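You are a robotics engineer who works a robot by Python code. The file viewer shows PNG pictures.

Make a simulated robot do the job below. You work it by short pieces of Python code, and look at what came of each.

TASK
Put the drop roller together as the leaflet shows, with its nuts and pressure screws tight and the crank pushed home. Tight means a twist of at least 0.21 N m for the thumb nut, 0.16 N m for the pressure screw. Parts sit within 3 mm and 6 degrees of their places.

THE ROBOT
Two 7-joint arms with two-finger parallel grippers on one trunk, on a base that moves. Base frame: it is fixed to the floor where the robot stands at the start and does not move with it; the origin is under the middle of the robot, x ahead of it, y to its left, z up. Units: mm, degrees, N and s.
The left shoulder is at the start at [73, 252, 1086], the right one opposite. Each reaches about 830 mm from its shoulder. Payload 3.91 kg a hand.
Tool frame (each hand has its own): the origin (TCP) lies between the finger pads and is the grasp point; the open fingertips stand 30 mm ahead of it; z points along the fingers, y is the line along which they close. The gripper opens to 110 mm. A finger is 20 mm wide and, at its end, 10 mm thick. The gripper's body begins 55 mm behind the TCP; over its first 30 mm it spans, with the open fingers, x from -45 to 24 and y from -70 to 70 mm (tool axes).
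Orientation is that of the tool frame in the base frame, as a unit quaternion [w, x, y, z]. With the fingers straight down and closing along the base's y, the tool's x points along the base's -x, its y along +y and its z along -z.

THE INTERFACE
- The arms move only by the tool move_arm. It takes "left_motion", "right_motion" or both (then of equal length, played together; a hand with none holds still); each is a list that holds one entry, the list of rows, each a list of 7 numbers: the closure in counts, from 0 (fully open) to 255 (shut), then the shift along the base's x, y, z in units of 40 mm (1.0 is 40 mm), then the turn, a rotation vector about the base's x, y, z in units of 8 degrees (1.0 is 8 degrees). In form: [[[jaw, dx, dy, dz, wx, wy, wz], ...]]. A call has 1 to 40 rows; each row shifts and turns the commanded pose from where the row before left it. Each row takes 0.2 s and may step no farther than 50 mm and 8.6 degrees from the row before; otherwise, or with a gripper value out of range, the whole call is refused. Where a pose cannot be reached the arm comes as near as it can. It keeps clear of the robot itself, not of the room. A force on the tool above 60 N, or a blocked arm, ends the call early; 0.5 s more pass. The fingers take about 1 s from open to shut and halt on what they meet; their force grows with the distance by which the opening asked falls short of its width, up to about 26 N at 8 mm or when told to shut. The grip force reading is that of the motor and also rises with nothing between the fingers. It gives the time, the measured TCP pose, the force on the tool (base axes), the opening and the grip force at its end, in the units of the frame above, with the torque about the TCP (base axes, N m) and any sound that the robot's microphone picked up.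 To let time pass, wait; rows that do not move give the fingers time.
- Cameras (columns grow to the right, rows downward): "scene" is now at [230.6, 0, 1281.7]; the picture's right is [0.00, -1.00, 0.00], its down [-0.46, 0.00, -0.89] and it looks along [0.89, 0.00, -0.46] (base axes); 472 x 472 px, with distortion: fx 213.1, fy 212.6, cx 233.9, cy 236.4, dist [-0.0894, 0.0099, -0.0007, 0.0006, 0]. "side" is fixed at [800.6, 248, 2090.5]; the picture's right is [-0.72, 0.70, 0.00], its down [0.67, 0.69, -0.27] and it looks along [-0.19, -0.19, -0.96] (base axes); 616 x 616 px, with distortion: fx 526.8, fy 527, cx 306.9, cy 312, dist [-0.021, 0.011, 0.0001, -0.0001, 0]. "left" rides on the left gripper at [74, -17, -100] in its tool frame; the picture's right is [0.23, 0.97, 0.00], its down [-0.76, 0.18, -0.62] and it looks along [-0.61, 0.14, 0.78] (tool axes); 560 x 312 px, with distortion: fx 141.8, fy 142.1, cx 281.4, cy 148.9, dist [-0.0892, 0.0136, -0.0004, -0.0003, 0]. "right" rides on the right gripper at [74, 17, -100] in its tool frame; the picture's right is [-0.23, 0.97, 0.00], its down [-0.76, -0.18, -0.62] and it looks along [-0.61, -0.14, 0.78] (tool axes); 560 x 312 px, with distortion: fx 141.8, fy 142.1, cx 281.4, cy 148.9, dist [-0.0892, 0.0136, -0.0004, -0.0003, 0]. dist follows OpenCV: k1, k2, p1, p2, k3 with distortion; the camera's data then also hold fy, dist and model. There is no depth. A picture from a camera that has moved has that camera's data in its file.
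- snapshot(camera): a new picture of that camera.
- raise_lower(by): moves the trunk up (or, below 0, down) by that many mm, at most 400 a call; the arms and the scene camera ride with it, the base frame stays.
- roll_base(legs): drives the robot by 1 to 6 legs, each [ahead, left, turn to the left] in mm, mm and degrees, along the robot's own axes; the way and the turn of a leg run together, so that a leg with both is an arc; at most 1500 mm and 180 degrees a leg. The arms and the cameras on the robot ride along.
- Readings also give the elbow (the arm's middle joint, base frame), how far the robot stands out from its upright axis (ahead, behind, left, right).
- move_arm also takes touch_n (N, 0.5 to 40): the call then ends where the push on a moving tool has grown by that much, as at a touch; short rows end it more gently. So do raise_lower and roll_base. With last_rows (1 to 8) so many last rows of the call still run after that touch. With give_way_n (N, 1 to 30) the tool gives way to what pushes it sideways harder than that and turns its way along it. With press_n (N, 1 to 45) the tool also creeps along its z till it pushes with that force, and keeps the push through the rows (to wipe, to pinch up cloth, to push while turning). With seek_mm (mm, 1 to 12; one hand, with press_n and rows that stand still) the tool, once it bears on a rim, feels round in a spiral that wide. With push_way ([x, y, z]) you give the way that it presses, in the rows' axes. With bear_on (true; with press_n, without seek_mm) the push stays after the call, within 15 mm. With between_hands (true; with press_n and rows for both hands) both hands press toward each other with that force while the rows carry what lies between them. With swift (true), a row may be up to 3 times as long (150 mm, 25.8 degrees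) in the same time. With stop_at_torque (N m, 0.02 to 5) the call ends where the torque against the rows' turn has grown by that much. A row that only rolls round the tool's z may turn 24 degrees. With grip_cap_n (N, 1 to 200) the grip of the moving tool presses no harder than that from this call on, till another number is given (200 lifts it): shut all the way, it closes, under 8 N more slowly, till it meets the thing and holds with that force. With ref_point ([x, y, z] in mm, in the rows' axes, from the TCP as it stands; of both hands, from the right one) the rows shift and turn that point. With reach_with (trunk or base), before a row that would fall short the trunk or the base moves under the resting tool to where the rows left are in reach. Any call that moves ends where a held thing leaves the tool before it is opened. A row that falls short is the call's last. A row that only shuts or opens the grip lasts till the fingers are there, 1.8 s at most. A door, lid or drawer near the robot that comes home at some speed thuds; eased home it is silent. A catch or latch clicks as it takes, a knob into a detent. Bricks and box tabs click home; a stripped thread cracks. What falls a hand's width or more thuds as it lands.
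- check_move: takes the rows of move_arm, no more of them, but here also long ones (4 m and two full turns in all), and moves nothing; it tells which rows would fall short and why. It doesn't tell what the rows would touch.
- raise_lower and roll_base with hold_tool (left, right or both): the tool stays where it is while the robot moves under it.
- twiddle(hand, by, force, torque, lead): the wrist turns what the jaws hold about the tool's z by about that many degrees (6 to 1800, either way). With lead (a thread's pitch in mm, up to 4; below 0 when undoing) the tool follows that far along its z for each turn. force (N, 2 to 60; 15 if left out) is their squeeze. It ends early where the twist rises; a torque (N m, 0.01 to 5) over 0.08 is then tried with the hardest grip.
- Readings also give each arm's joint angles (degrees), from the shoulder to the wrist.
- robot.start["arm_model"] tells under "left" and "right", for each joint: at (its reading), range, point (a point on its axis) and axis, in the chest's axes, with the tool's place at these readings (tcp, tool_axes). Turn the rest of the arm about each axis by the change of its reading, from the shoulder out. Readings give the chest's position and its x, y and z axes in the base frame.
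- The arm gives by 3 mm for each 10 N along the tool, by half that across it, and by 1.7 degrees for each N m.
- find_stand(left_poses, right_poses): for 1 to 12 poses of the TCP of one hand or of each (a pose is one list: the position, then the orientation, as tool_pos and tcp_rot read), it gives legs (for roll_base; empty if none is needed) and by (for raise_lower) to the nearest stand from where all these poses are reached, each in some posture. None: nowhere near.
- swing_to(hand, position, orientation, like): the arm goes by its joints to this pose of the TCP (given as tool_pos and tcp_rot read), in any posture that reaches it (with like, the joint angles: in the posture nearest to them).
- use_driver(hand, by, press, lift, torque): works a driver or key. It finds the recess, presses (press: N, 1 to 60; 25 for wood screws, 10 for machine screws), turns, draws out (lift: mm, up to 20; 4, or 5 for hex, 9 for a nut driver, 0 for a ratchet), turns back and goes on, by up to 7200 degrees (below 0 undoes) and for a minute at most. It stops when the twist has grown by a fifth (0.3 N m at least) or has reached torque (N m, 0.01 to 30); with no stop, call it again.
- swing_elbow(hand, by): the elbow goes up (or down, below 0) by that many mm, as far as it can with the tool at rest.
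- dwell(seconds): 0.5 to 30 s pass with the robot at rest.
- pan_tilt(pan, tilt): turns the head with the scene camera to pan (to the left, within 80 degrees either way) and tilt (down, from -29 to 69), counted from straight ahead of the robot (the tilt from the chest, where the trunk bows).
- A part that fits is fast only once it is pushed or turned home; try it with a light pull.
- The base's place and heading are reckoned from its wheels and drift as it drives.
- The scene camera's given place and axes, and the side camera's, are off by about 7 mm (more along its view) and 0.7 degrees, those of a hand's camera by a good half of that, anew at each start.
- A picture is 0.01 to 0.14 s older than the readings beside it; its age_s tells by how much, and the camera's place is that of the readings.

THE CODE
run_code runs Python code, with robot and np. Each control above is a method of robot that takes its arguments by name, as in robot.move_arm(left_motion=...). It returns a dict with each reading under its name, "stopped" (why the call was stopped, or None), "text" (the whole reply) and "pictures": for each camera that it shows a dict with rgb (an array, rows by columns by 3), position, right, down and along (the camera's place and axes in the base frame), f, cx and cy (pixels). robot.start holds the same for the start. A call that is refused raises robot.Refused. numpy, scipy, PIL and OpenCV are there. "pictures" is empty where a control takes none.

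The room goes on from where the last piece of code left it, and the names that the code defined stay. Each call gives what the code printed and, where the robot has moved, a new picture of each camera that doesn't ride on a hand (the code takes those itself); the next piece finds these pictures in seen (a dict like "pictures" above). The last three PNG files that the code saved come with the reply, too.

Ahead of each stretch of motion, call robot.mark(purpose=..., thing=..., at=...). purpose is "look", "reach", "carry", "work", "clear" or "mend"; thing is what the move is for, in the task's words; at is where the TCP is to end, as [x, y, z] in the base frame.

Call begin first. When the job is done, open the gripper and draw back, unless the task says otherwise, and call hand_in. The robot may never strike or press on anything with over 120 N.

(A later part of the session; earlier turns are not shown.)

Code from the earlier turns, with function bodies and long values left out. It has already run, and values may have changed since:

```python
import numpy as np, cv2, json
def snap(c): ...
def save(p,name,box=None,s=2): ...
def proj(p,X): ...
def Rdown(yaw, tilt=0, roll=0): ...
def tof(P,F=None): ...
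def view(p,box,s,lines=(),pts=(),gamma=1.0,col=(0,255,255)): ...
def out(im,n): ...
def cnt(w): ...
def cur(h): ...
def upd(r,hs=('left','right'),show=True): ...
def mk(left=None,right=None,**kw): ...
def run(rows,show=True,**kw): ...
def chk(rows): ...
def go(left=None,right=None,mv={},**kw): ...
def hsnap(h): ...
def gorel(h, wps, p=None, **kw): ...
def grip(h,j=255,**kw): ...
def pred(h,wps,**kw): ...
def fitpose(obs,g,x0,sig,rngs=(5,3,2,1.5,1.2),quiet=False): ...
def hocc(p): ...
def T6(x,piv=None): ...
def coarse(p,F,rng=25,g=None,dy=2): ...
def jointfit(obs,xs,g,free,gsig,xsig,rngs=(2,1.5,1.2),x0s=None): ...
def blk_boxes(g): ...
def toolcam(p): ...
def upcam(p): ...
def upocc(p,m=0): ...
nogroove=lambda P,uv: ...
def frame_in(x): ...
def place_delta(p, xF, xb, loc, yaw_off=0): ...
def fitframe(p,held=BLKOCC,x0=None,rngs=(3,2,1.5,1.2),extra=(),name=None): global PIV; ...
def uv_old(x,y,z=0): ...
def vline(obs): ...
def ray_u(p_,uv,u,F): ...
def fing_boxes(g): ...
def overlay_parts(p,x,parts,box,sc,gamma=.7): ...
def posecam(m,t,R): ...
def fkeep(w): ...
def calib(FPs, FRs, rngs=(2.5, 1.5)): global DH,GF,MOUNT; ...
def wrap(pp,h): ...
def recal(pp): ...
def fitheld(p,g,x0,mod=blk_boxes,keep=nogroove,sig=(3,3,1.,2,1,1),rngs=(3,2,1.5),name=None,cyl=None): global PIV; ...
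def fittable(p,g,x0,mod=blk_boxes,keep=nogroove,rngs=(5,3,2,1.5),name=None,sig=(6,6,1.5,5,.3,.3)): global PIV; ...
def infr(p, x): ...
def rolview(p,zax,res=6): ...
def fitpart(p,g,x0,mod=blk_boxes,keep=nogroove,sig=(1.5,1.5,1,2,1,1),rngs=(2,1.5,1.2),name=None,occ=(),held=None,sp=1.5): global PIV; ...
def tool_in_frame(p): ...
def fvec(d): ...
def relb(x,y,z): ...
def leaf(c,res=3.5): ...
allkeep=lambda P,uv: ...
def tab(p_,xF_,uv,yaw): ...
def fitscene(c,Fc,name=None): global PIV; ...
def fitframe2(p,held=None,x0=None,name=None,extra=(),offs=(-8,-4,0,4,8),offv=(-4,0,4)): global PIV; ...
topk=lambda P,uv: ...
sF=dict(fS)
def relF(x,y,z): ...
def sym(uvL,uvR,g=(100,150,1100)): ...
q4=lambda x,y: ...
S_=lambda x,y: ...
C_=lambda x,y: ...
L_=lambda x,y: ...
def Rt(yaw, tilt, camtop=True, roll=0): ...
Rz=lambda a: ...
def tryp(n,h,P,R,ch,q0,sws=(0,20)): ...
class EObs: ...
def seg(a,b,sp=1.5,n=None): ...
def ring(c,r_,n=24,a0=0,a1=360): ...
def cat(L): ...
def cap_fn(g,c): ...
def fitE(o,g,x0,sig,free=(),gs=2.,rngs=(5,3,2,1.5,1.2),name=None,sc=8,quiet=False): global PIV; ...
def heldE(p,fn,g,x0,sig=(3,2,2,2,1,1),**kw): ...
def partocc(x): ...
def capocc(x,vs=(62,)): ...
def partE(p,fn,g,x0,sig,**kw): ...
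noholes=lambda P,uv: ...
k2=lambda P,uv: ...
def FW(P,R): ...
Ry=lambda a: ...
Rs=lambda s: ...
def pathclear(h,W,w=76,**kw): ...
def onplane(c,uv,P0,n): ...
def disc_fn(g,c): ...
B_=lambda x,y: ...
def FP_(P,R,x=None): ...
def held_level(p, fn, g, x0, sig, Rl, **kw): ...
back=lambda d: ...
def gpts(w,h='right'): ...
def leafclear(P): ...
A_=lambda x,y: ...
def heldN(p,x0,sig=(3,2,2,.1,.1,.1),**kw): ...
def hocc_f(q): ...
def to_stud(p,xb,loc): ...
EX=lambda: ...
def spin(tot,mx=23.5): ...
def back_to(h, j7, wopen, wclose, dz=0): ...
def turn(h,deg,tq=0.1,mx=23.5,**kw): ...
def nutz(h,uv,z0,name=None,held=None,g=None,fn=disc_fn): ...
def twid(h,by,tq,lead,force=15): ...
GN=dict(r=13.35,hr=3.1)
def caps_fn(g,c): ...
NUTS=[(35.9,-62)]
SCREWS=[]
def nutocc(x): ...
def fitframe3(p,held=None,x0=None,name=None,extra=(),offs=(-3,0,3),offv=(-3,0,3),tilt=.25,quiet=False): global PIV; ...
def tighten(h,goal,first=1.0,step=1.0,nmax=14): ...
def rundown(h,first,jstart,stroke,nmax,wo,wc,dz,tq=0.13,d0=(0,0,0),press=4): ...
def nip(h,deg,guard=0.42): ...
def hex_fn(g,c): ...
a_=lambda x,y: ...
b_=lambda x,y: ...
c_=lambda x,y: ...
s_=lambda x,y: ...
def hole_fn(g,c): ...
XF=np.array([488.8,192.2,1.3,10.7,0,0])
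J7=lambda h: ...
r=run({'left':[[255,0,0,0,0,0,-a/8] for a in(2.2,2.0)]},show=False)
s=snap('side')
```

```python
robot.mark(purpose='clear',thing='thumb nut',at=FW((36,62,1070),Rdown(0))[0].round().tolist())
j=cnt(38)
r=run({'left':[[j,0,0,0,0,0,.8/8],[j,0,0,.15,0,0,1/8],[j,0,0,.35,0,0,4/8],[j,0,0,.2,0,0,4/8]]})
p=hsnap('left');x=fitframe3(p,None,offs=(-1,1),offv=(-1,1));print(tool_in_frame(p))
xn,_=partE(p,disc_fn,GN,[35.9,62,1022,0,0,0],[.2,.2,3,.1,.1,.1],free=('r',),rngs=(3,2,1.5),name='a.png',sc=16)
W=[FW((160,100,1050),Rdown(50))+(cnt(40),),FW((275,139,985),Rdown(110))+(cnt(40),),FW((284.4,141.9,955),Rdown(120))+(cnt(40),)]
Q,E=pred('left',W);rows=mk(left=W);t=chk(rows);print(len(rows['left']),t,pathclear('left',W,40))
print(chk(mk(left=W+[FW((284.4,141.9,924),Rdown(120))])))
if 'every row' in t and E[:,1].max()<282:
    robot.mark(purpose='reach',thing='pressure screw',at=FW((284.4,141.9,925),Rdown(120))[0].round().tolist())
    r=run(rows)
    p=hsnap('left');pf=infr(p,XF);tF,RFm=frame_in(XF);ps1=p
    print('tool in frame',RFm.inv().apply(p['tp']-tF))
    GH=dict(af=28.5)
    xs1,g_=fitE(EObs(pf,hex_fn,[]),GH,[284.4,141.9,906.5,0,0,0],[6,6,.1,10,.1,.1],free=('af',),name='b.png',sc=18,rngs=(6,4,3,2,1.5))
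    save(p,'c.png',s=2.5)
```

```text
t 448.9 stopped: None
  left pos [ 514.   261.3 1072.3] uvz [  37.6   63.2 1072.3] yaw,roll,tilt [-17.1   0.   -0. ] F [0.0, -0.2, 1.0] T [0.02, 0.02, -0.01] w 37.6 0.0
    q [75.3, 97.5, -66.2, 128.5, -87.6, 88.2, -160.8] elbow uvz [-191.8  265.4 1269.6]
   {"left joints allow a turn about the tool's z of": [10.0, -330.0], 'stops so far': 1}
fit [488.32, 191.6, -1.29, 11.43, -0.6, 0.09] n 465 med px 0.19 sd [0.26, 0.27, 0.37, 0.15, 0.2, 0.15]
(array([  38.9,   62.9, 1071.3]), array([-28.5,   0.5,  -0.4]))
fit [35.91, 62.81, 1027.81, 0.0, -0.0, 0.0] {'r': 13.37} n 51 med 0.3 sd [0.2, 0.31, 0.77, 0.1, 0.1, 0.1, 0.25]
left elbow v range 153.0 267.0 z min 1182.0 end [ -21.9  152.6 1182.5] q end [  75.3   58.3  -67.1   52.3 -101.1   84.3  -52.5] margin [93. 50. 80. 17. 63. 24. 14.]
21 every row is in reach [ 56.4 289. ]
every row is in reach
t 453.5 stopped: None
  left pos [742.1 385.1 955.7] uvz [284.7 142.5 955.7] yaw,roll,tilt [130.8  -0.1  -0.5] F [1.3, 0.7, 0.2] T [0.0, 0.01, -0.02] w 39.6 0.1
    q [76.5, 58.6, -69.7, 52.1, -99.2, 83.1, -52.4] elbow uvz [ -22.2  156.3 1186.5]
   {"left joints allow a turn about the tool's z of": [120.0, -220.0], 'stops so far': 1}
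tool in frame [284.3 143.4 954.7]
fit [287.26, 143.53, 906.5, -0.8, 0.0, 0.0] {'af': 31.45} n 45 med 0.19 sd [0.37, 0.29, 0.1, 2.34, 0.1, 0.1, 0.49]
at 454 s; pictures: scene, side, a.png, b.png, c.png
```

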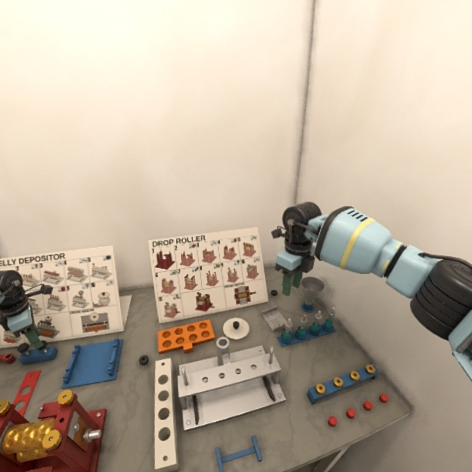

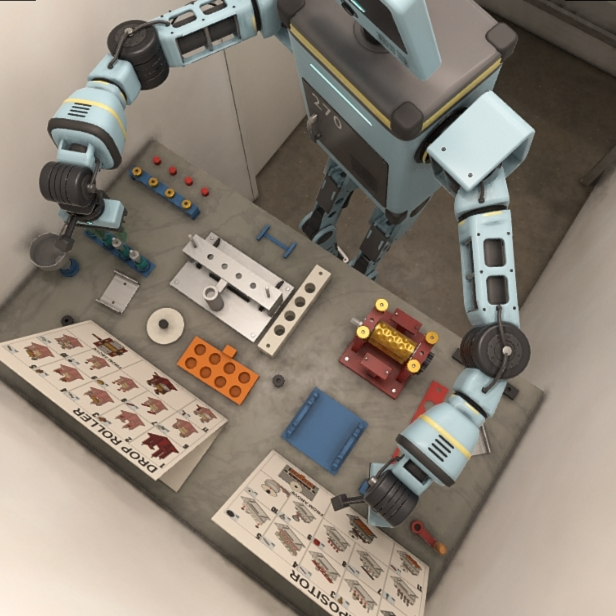

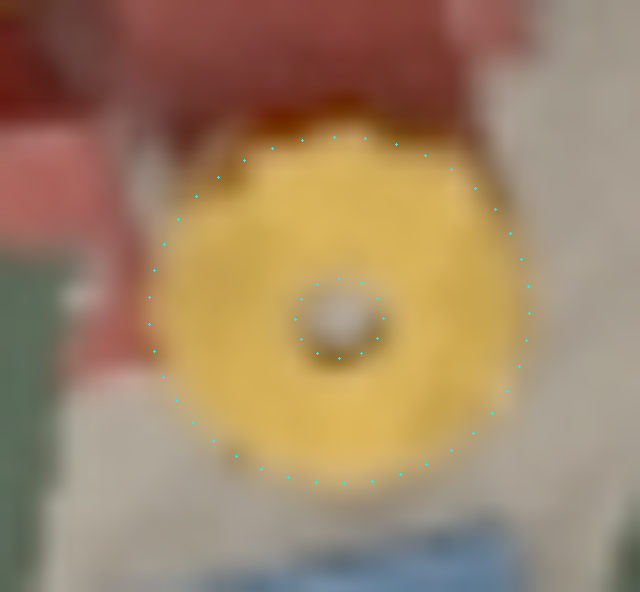

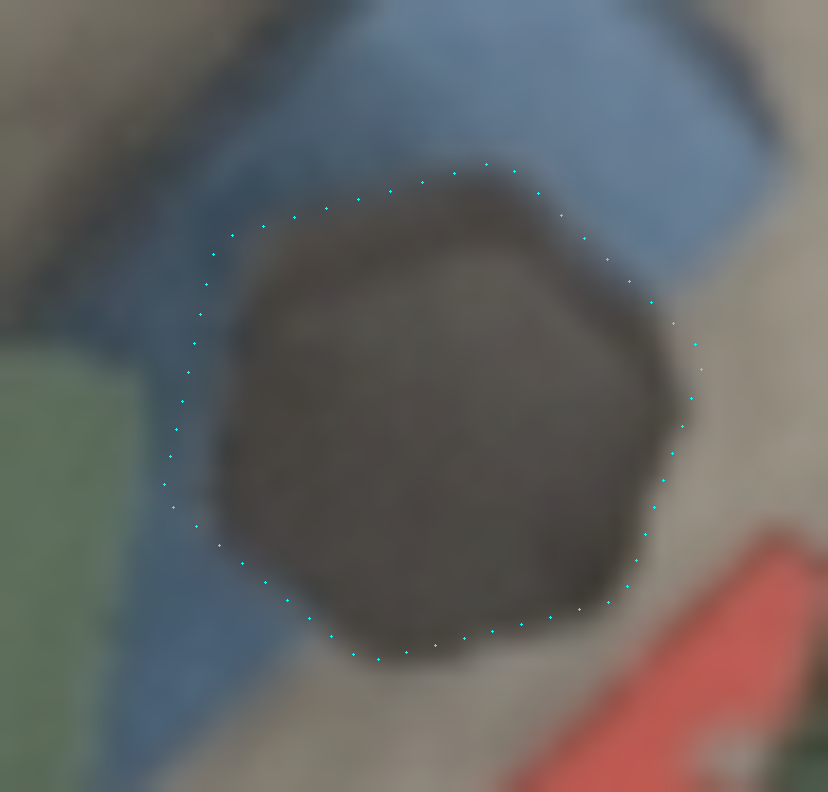

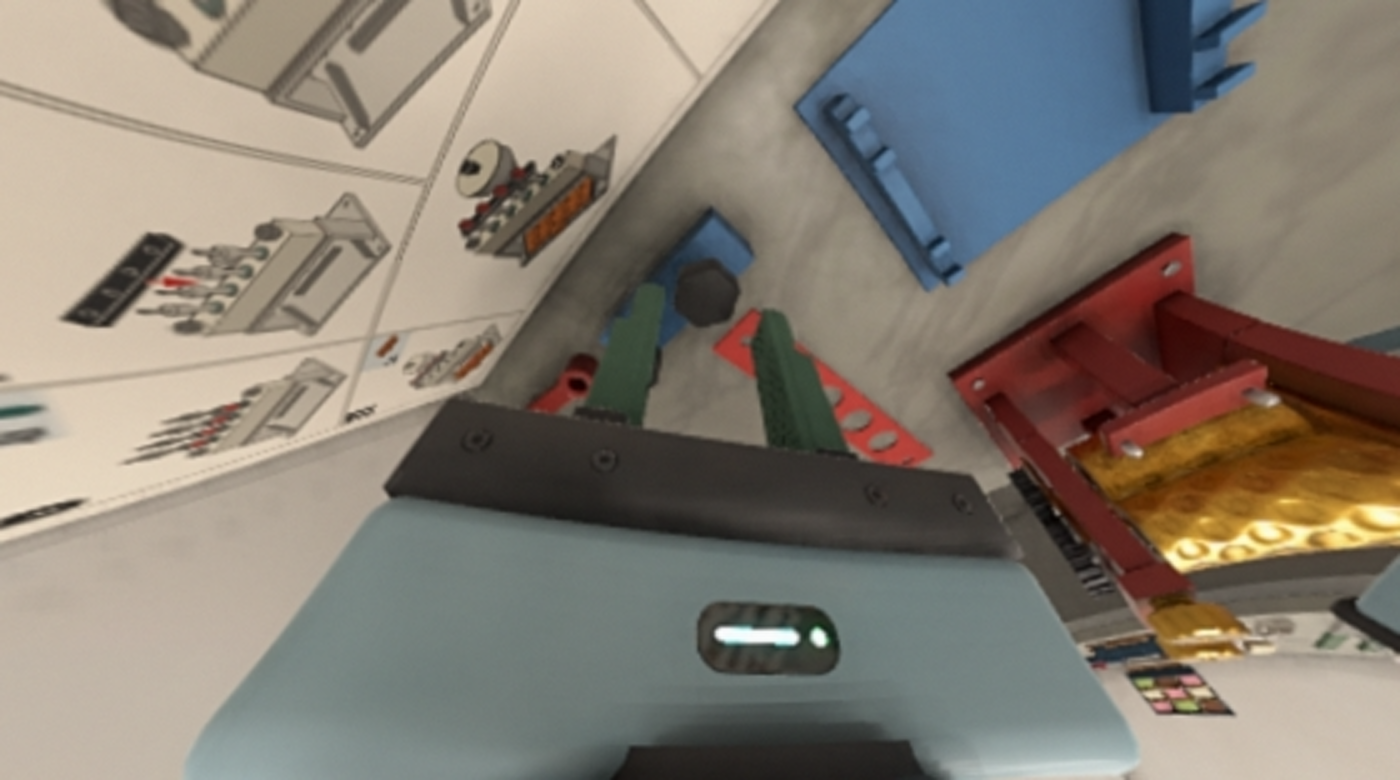

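```python
import inspect
p=hsnap('left');print(tof(p['tp']),tof(p['rp']))
save(p,'a.png',None,2)
c=infr(p,XF)
uv=proj(c,np.array([[284.4,141.9,906.5]]))[0];print(uv)
box=[uv[0]-45,uv[1]-40,uv[0]+45,uv[1]+50]
a=np.radians(np.arange(7)*60);V=28.5/np.sqrt(3)*np.c_[np.cos(a),np.sin(a),0*a]+[284.4,141.9,906.5]
out(view(c,box,12,lines=[(V[i],V[i+1]) for i in range(6)],gamma=.6),'b.png')
out(view(c,box,12,gamma=.5),'c.png')
```

```text
[284.3 143.4 956. ] [284.7 142.5 955.7]
[284.1 117.8]
at 454 s; pictures: a.png, b.png, c.png
```

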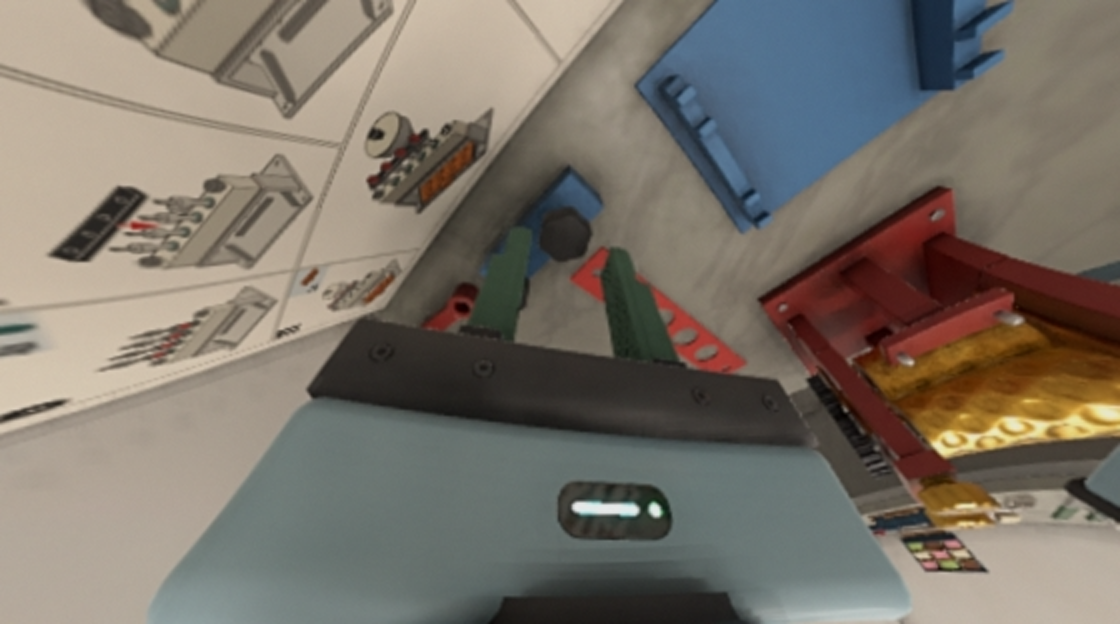

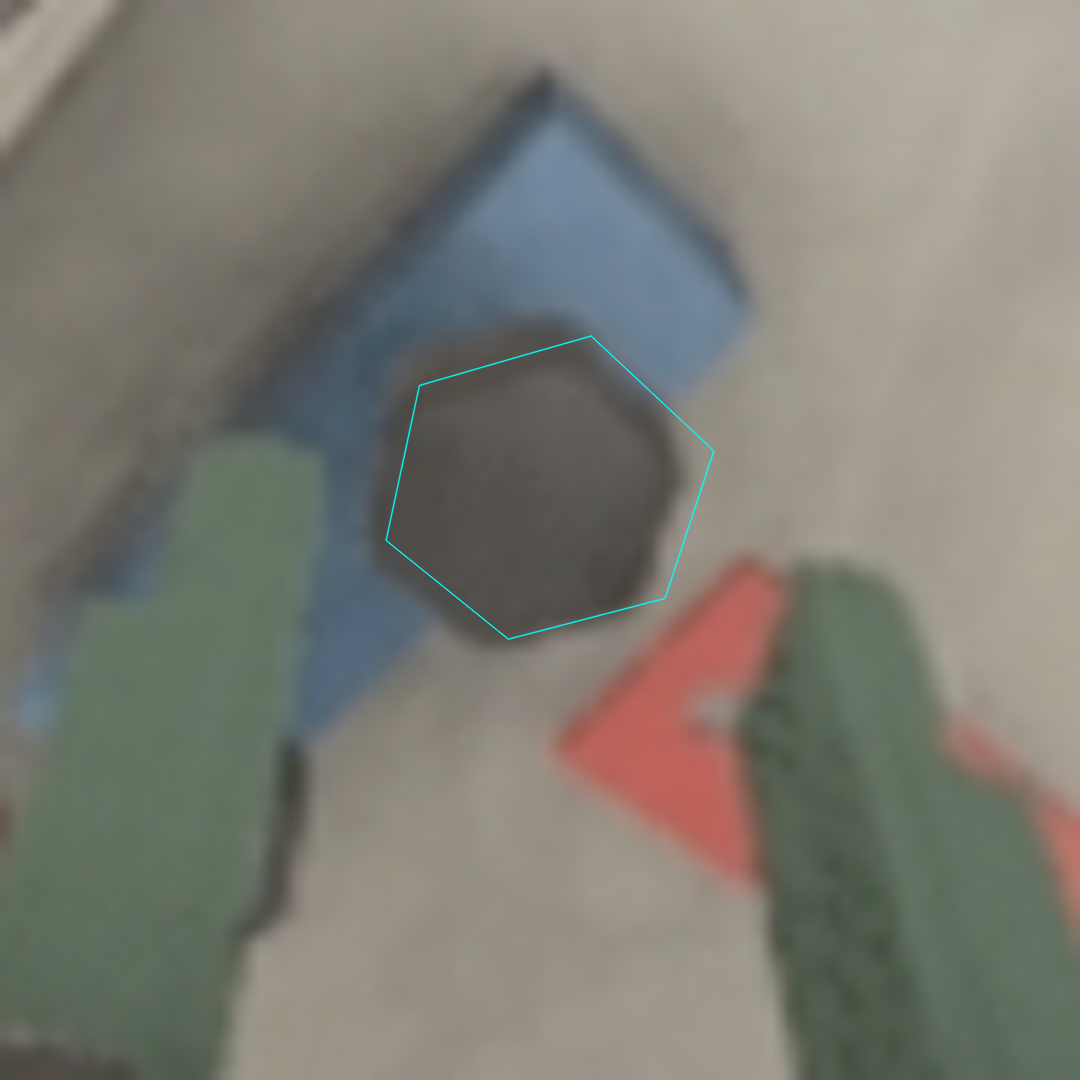

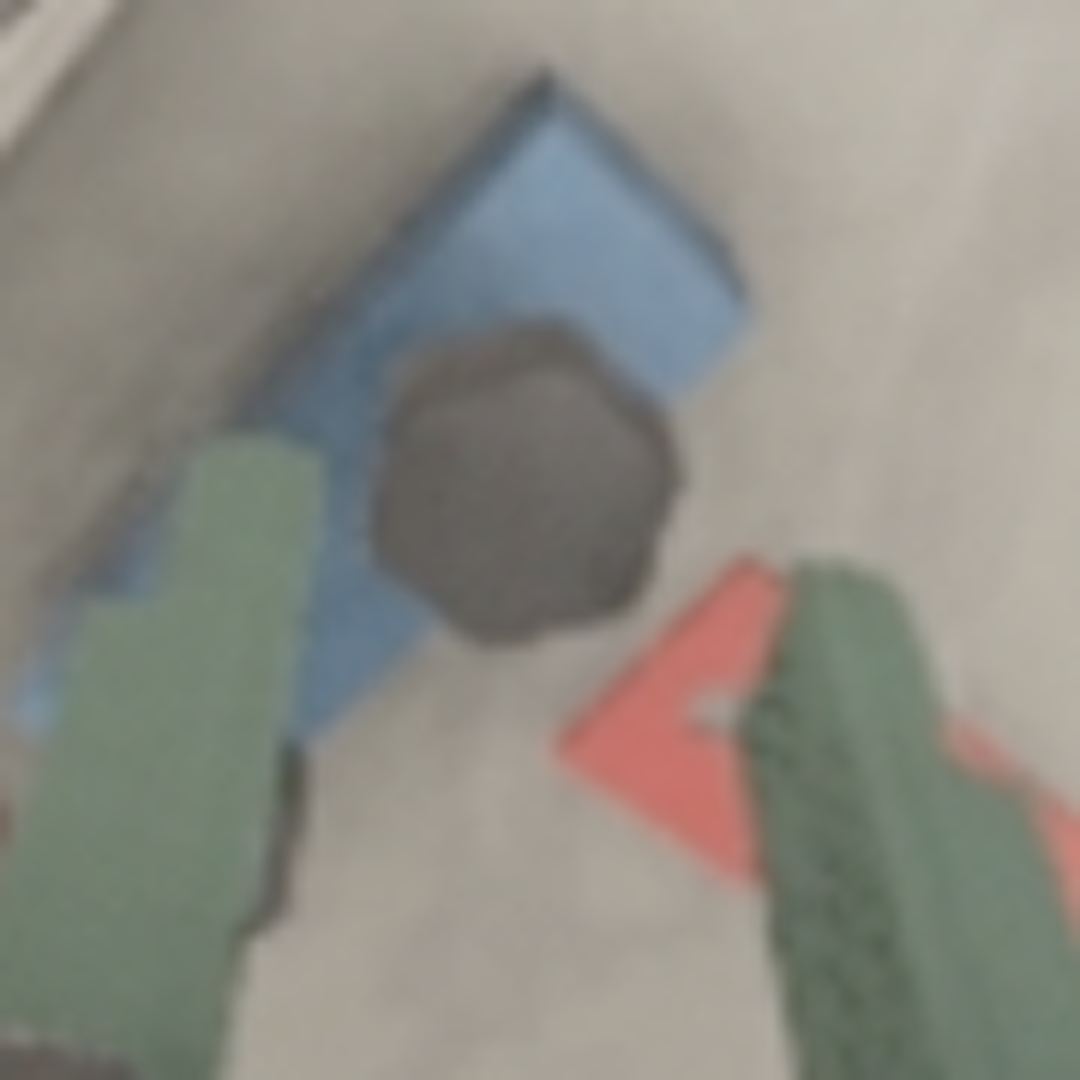

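```python
def hexp_fn(g,c):
    a=np.radians(np.arange(7)*60);V=g['af']/np.sqrt(3)*np.c_[np.cos(a),np.sin(a),0*a];L=[];fc=[]
    for i in range(6):
        m=(V[i]+V[i+1])/2;n=m/np.linalg.norm(m);f=n@(c-m)>0;fc.append(f)
        d=np.array([0,0,-g['H']]) if f else np.zeros(3)
        L.append(seg(V[i]+d,V[i+1]+d,n=9))
    for i in range(6):
        if fc[i]!=fc[i-1]: L.append(seg(V[i],V[i]+[0,0,-g['H']],n=4))
    return cat(L)
p['xF']=XF.copy()
for z in (903,906.5,910):
    x,g=partE(p,hexp_fn,{'af':27.5,'H':9.},[285,143,z,0,0,0],[4,4,.1,5,.1,.1],free=('af','H'),name='a.png' if z==906.5 else None,sc=16)
```

```text
fit [283.4, 146.33, 903.0, -1.2, -0.0, 0.0] {'af': 28.37, 'H': 13.97} n 62 med 0.1 sd [0.46, 0.41, 0.1, 2.46, 0.1, 0.1, 0.66, 2.72]
fit [284.68, 145.04, 906.5, -1.29, -0.0, 0.0] {'af': 27.76, 'H': 13.54} n 62 med 0.12 sd [0.44, 0.39, 0.1, 2.47, 0.1, 0.1, 0.62, 2.6]
fit [285.95, 143.76, 910.0, -1.16, -0.0, 0.0] {'af': 27.14, 'H': 13.17} n 62 med 0.12 sd [0.43, 0.39, 0.1, 2.46, 0.1, 0.1, 0.63, 2.58]
at 454 s; pictures: a.png
```

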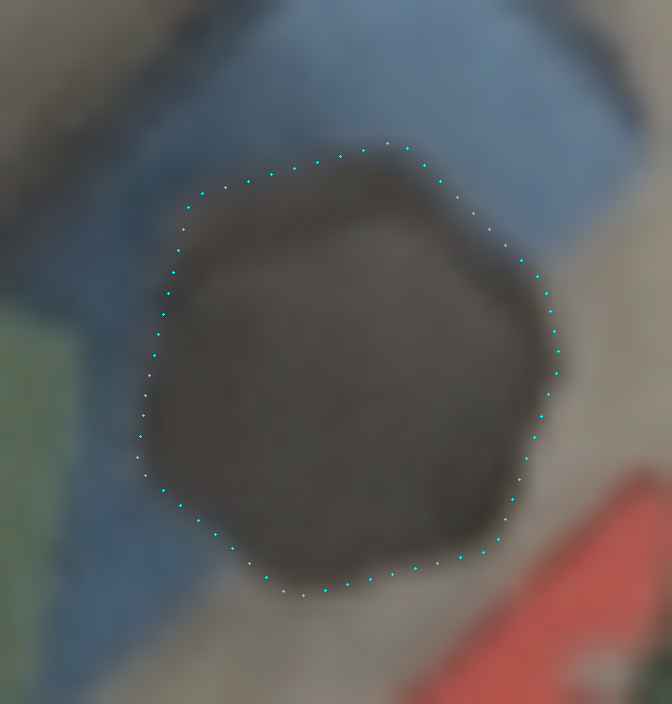

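```python
T=FP_([285.3,144.4,924.5],Rdown(119.0))
robot.mark(purpose='reach',thing='pressure screw',at=T[0].round().tolist())
r=gorel('left',[T+(cnt(38),)],p,step=16,mv=dict(touch_n=10))
if not r['stopped']:
    r=grip('left',255)
p=hsnap('left');ps2=p;save(p,'a.png',(200,60,380,200),6);print(tof(p['tp']))
```

```text
t 455.3 stopped: None
  left pos [741.8 383.5 926. ] uvz [284.1 141.  926. ] yaw,roll,tilt [129.7   0.1   0.2] F [-0.6, 0.1, 0.0] T [0.0, -0.03, 0.02] w 37.9 0.0
    q [74.2, 56.3, -70.2, 48.5, -99.5, 80.1, -54.8] elbow uvz [ -17.3  143.5 1176.1]
   {"left joints allow a turn about the tool's z of": [110.0, -230.0], 'stops so far': 1}
t 455.9 stopped: None
  left pos [741.8 383.5 926. ] uvz [284.1 141.  926. ] yaw,roll,tilt [129.7   0.1   0.2] F [-0.5, -0.5, -0.6] T [0.0, 0.0, 0.02] w 28.2 26.1
    q [74.2, 56.3, -70.2, 48.5, -99.5, 80.1, -54.8] elbow uvz [ -17.3  143.5 1176.1]
   {'left_mean force': [0.25, -0.08, 0.2], 'right_mean force': [0.16, -0.19, 0.0], "left joints allow a turn about the tool's z of": [110.0, -230.0], 'stops so far': 1}
[284.4 142.3 926.7]
at 456 s; pictures: scene, side, a.png
```

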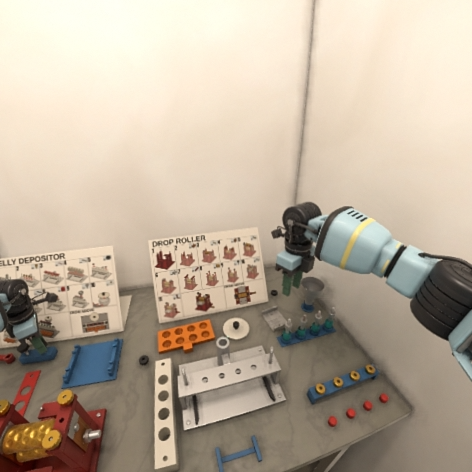

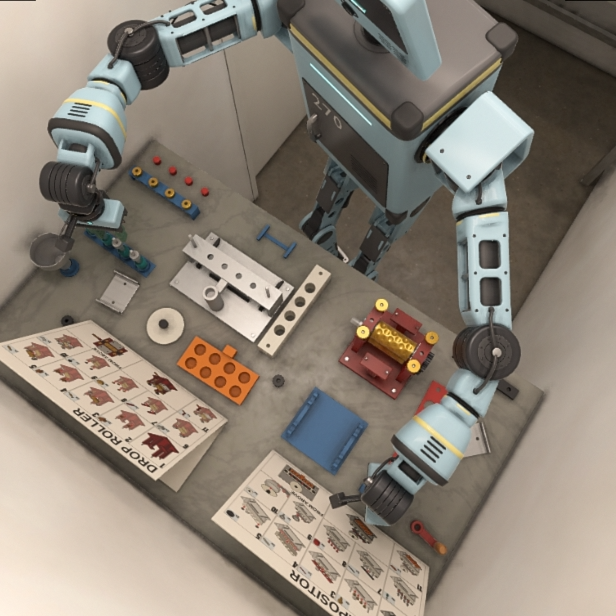

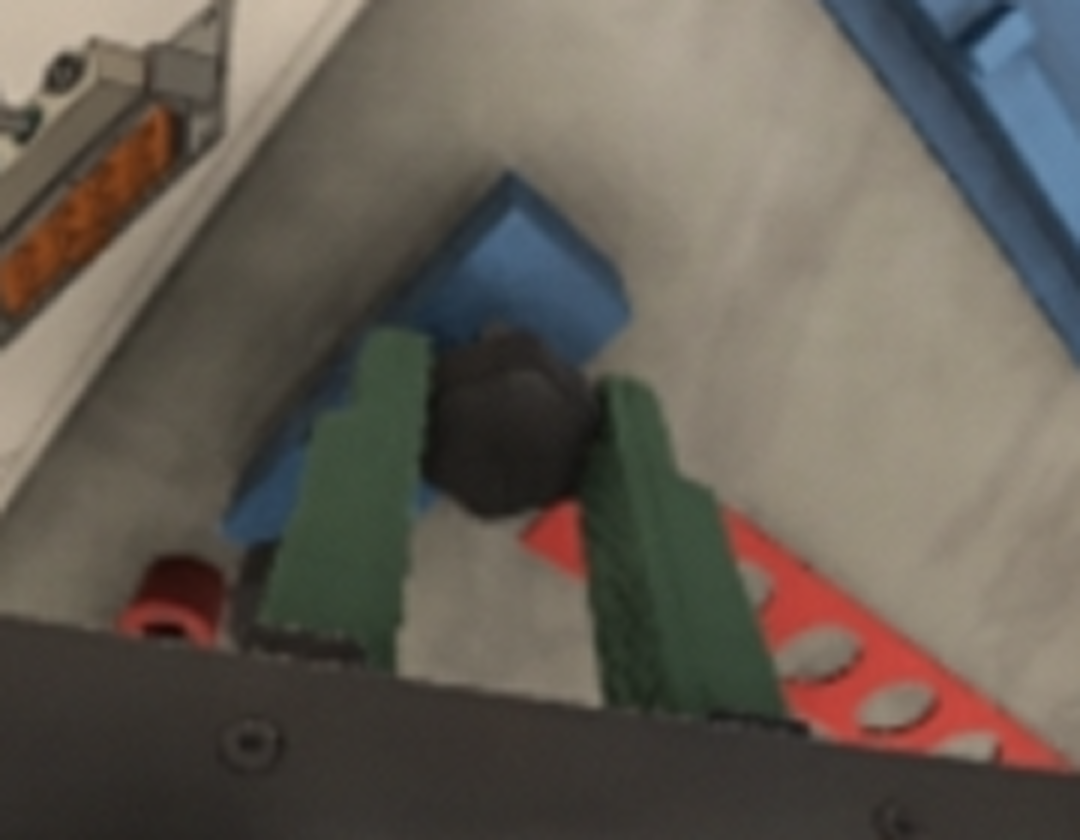

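```python
for z in (-15,-18,-21):
    x,g=heldE(p,hexp_fn,{'af':28.2,'H':10.},[0,0,z,0,0,0],[3,2,.1,4,.1,.1],free=('af','H'),name='a.png' if z==-18 else None,sc=14)
out(view(p,(250,100,320,160),14,gamma=.45),'b.png')
p0,R0=cur('left')
W=[(p0+[0,0,45],R0),FP_([270,120,1040],Rdown(130)),FP_([150,40,1125],Rdown(190)),FP_([40,-40,1125],Rdown(240)),FP_([0,-62,1105],Rdown(253))]
Q,E=pred('left',W);print(Q.round());print(E.round())
print(SCREWS,NUTS)
```

```text
fit [-0.07, 0.18, -15.0, 3.02, 0.0, 0.0] {'af': 27.39, 'H': 11.81} n 60 med 0.12 sd [0.42, 0.24, 0.1, 2.4, 0.1, 0.1, 0.49, 1.61]
fit [1.84, 0.7, -18.0, 3.14, 0.0, 0.0] {'af': 28.08, 'H': 12.11} n 61 med 0.13 sd [0.44, 0.25, 0.1, 2.36, 0.1, 0.1, 0.51, 1.69]
fit [3.77, 1.22, -21.0, 2.95, 0.0, 0.0] {'af': 28.73, 'H': 12.55} n 57 med 0.1 sd [0.46, 0.28, 0.1, 2.52, 0.1, 0.1, 0.58, 1.83]
left elbow v range 151.0 229.0 z min 1182.0 end [ -95.3  226.1 1240. ] q end [ 84.1  78.  -63.5 140.  -83.   99.9 150.3] margin [85. 68. 77.  4. 64. 11. 22.]
[[  76.   58.  -70.   51. -100.   83.  -54.]
 [  79.   60.  -69.   57. -100.   87.  -49.]
 [  82.   63.  -68.   63. -100.   91.  -39.]
 [  83.   65.  -68.   69.  -99.   94.  -29.]
 [  83.   67.  -67.   75.  -98.   96.  -17.]
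 [  83.   69.  -66.   80.  -97.   97.   -6.]
 [  83.   71.  -66.   86.  -96.   98.    5.]
 [  83.   73.  -65.   90.  -95.  100.   15.]
 [  84.   74.  -64.   95.  -93.  101.   26.]
 [  84.   75.  -64.   99.  -92.  102.   37.]
 [  85.   76.  -63.  103.  -91.  103.   47.]
 [  85.   77.  -63.  107.  -89.  104.   58.]
 [  85.   78.  -62.  111.  -88.  104.   69.]
 [  85.   78.  -62.  115.  -87.  104.   80.]
 [  85.   79.  -62.  119.  -86.  103.   92.]
 [  85.   79.  -62.  123.  -85.  103.  103.]
 [  85.   79.  -62.  127.  -84.  103.  114.]
 [  85.   79.  -62.  131.  -83.  103.  126.]
 [  85.   78.  -63.  135.  -82.  102.  138.]
 [  84.   78.  -63.  139.  -83.  100.  147.]
 [  84.   78.  -64.  140.  -83.  100.  150.]]
[[ -20.  151. 1182.]
 [ -25.  161. 1197.]
 [ -32.  171. 1209.]
 [ -39.  180. 1216.]
 [ -48.  189. 1220.]
 [ -57.  197. 1223.]
 [ -64.  203. 1226.]
 [ -71.  209. 1230.]
 [ -77.  213. 1233.]
 [ -82.  217. 1236.]
 [ -87.  220. 1238.]
 [ -91.  223. 1240.]
 [ -94.  226. 1242.]
 [ -97.  227. 1243.]
 [ -99.  229. 1243.]
 [-100.  229. 1244.]
 [ -99.  229. 1244.]
 [ -98.  228. 1244.]
 [ -97.  227. 1243.]
 [ -96.  227. 1241.]
 [ -95.  226. 1240.]]
[] [(35.9, -62), (-35.9, 62), (-35.9, -62), (35.9, 62)]
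at 456 s; pictures: a.png, b.png
```

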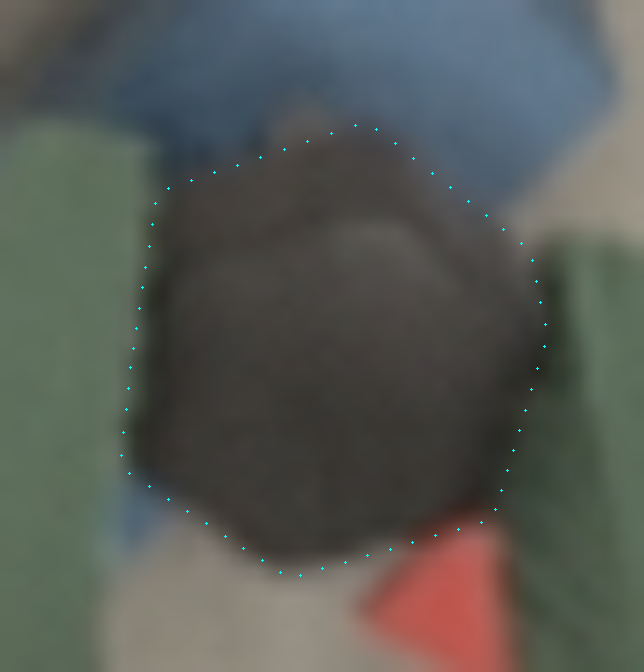

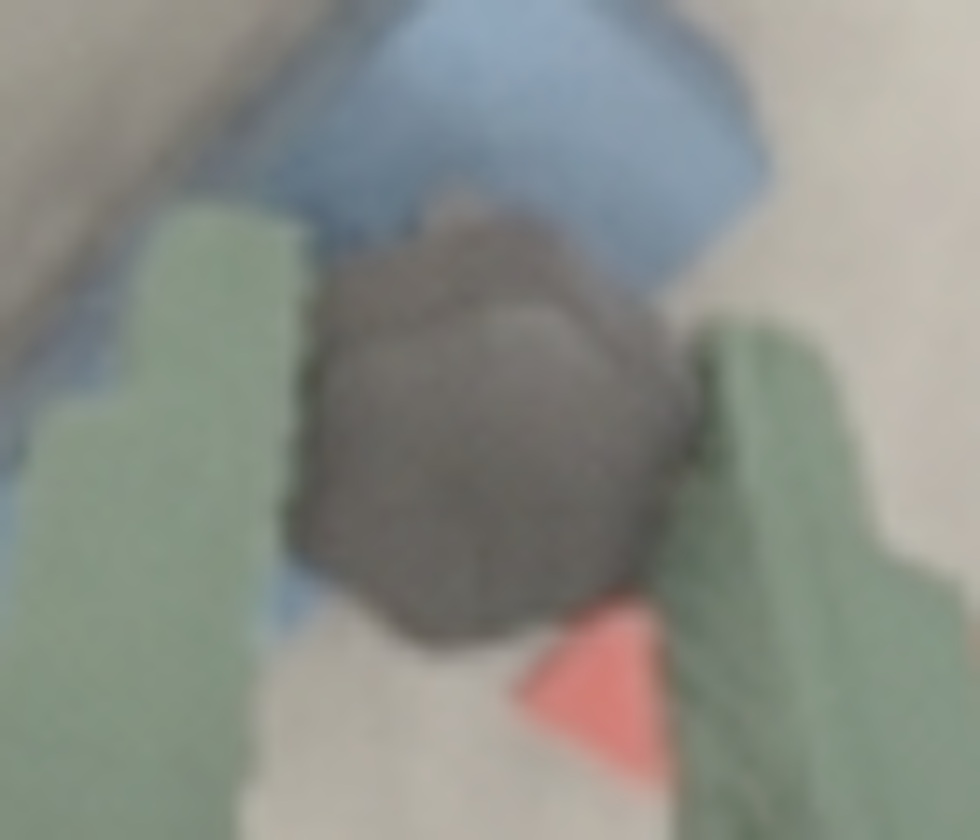

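```python
p0,R0=cur('left')
W=[(p0+[0,0,80],R0),FP_([235,115,1075],Rdown(145)),FP_([140,35,1128],Rdown(192)),FP_([35,-42,1128],Rdown(242)),FP_([0,-62,1105],Rdown(253))]
Q,E=pred('left',W);print(pathclear('left',W,30))
robot.mark(purpose='carry',thing='pressure screw',at=W[-1][0].round().tolist())
r=go(left=W)
p=hsnap('left');ps3=p;save(p,'a.png',None,2);save(p,'b.png',(220,70,360,180),8);print(tof(p['tp']))
```

```text
left elbow v range 151.0 230.0 z min 1182.0 end [ -95.3  226.2 1240.3] q end [ 84.4  78.  -63.8 140.  -83.   99.8 150.3] margin [84. 68. 77.  4. 64. 11. 22.]
[ 55.5 285.9]
t 460.6 stopped: None
  left pos [ 500.7  130.9 1106.2] uvz [   0.3  -62.4 1106.2] yaw,roll,tilt [-96.2   0.1   0.1] F [0.2, -0.4, -0.3] T [-0.01, 0.03, -0.02] w 28.2 26.5
    q [82.2, 78.1, -62.3, 139.7, -83.5, 99.8, 149.9] elbow uvz [ -97.   224.7 1238.6]
   {"left joints allow a turn about the tool's z of": [320.0, -20.0], 'stops so far': 1}
[  -0.9  -62.  1105.7]
at 461 s; pictures: scene, side, a.png, b.png
```

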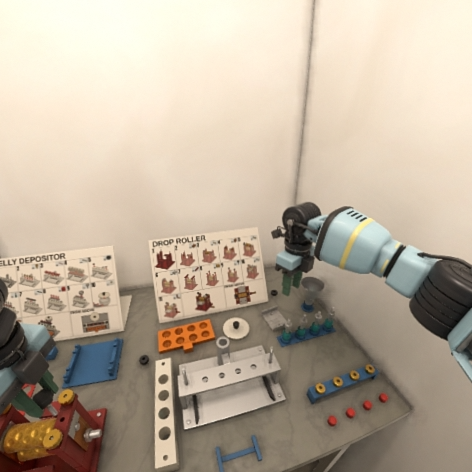

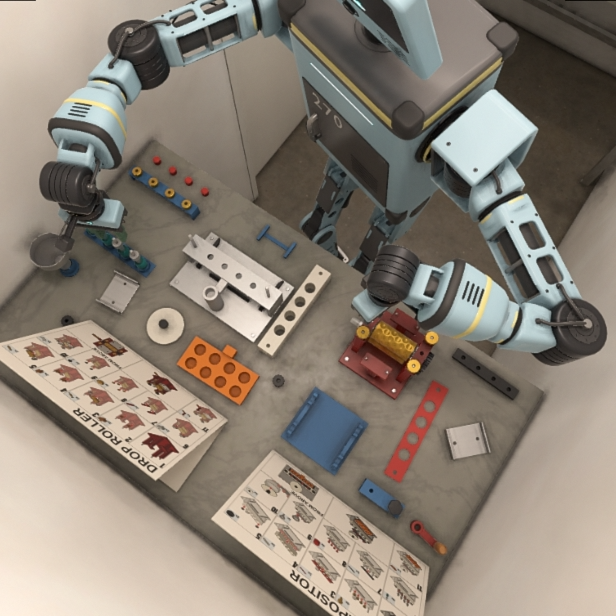

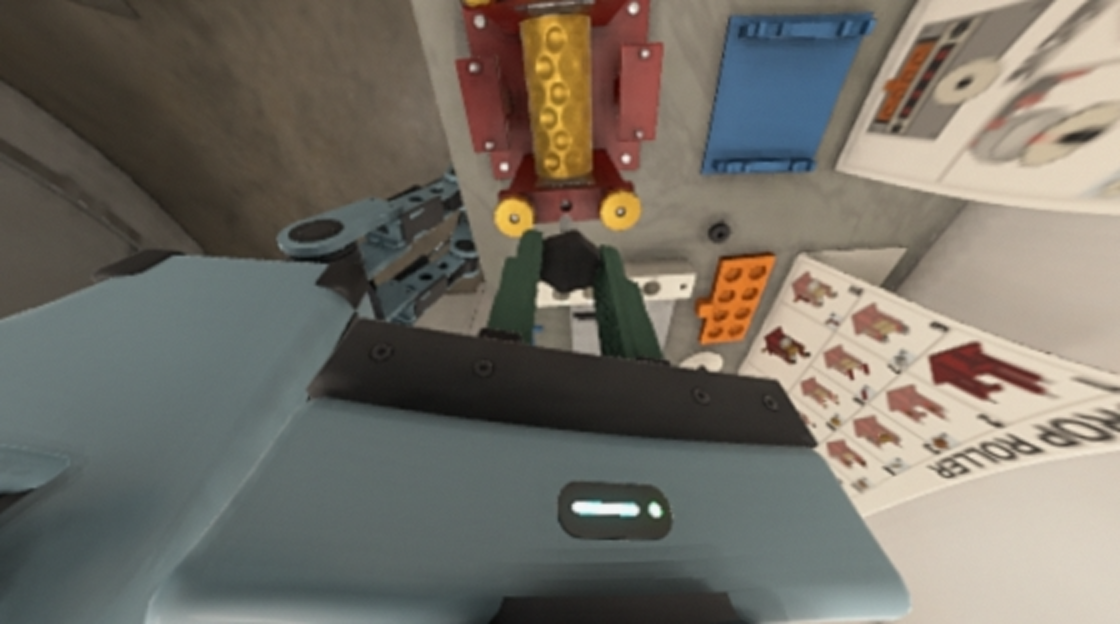

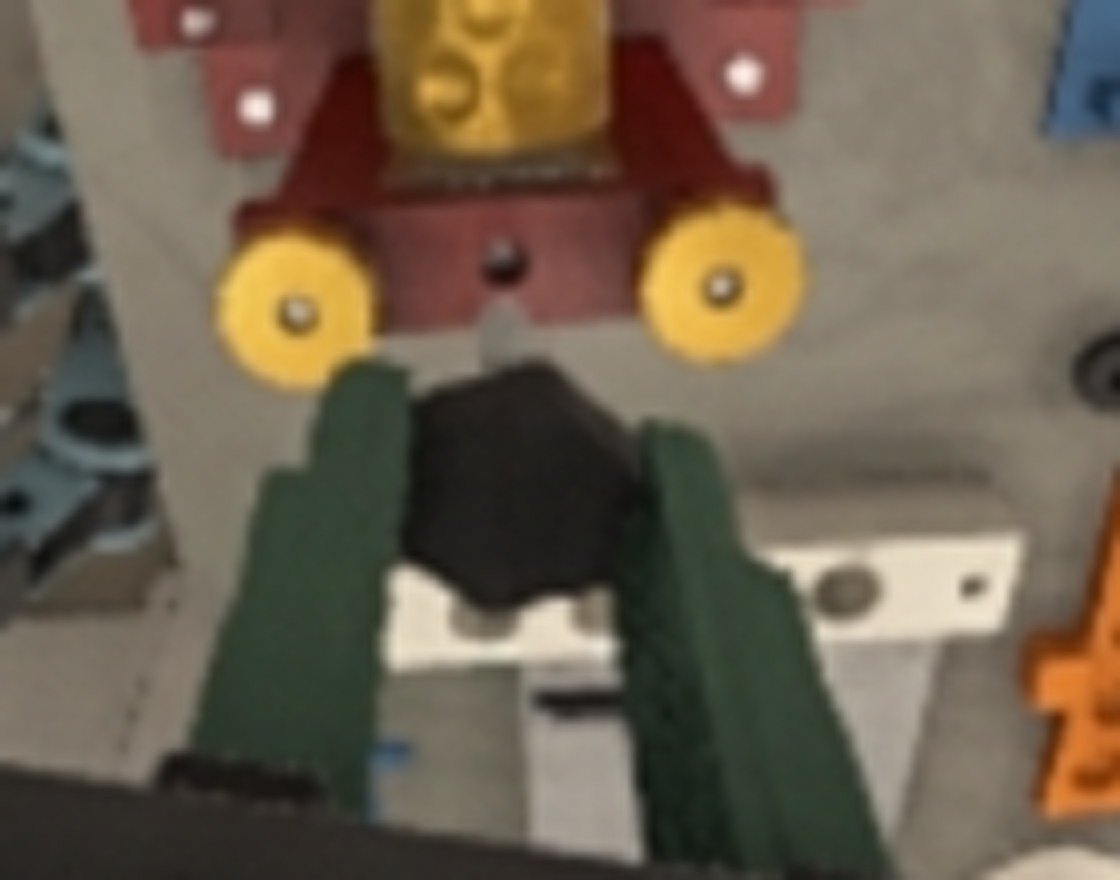

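```python
HELD_S=np.array([[(-18,-15,14),(18,15,31)],[(-5,-5,30),(5,5,78)]],float)
xF=fitframe3(p,HELD_S,name='a.png');print(tool_in_frame(p))
for z in (-15,-17,-19):
    x,g=heldE(p,hexp_fn,{'af':28.2,'H':12.},[0,0,z,0,0,0],[3,2,.1,4,.1,.1],free=('af','H'),name='b.png' if z==-17 else None,sc=14)
c=infr(p,xF);o=fitE(EObs(c,hole_fn,[]),{'hr':4.1},[0,-62,1007.1,0,0,0],[2,2,.05,.1,.1,.1],free=('hr',),rngs=(2,1.5,1.2))
cu=upcam(p)
out(view(cu,(262,92,304,132),24,lines=[((0.8,.3,-30),(0.8,.3,-76))],pts=[(0.8,.3,-z) for z in(60,65,70,75,80)],gamma=.8),'c.png')
```

```text
fit [488.67, 191.93, 2.04, 10.79, -0.04, 0.02] n 463 med px 0.11 sd [0.24, 0.22, 0.5, 0.13, 0.17, 0.16]
(array([  -0.8,  -61.7, 1103.7]), array([-106.9,   -0. ,    0. ]))
fit [-0.17, 0.24, -15.0, 1.76, 0.0, 0.0] {'af': 27.32, 'H': 11.95} n 56 med 0.12 sd [0.39, 0.28, 0.1, 2.04, 0.1, 0.1, 0.57, 1.39]
fit [1.06, 0.56, -17.0, 1.88, 0.0, 0.0] {'af': 27.83, 'H': 12.03} n 56 med 0.13 sd [0.39, 0.28, 0.1, 2.09, 0.1, 0.1, 0.55, 1.38]
fit [2.32, 0.91, -19.0, 1.78, 0.0, 0.0] {'af': 28.31, 'H': 12.18} n 56 med 0.14 sd [0.4, 0.29, 0.1, 2.09, 0.1, 0.1, 0.56, 1.41]
fit [-0.79, -61.31, 1007.1, -0.0, 0.0, 0.0] {'hr': 4.35} n 16 med 0.08 sd [0.52, 0.57, 0.05, 0.1, 0.1, 0.1, 0.39]
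at 461 s; pictures: a.png, b.png, c.png
```

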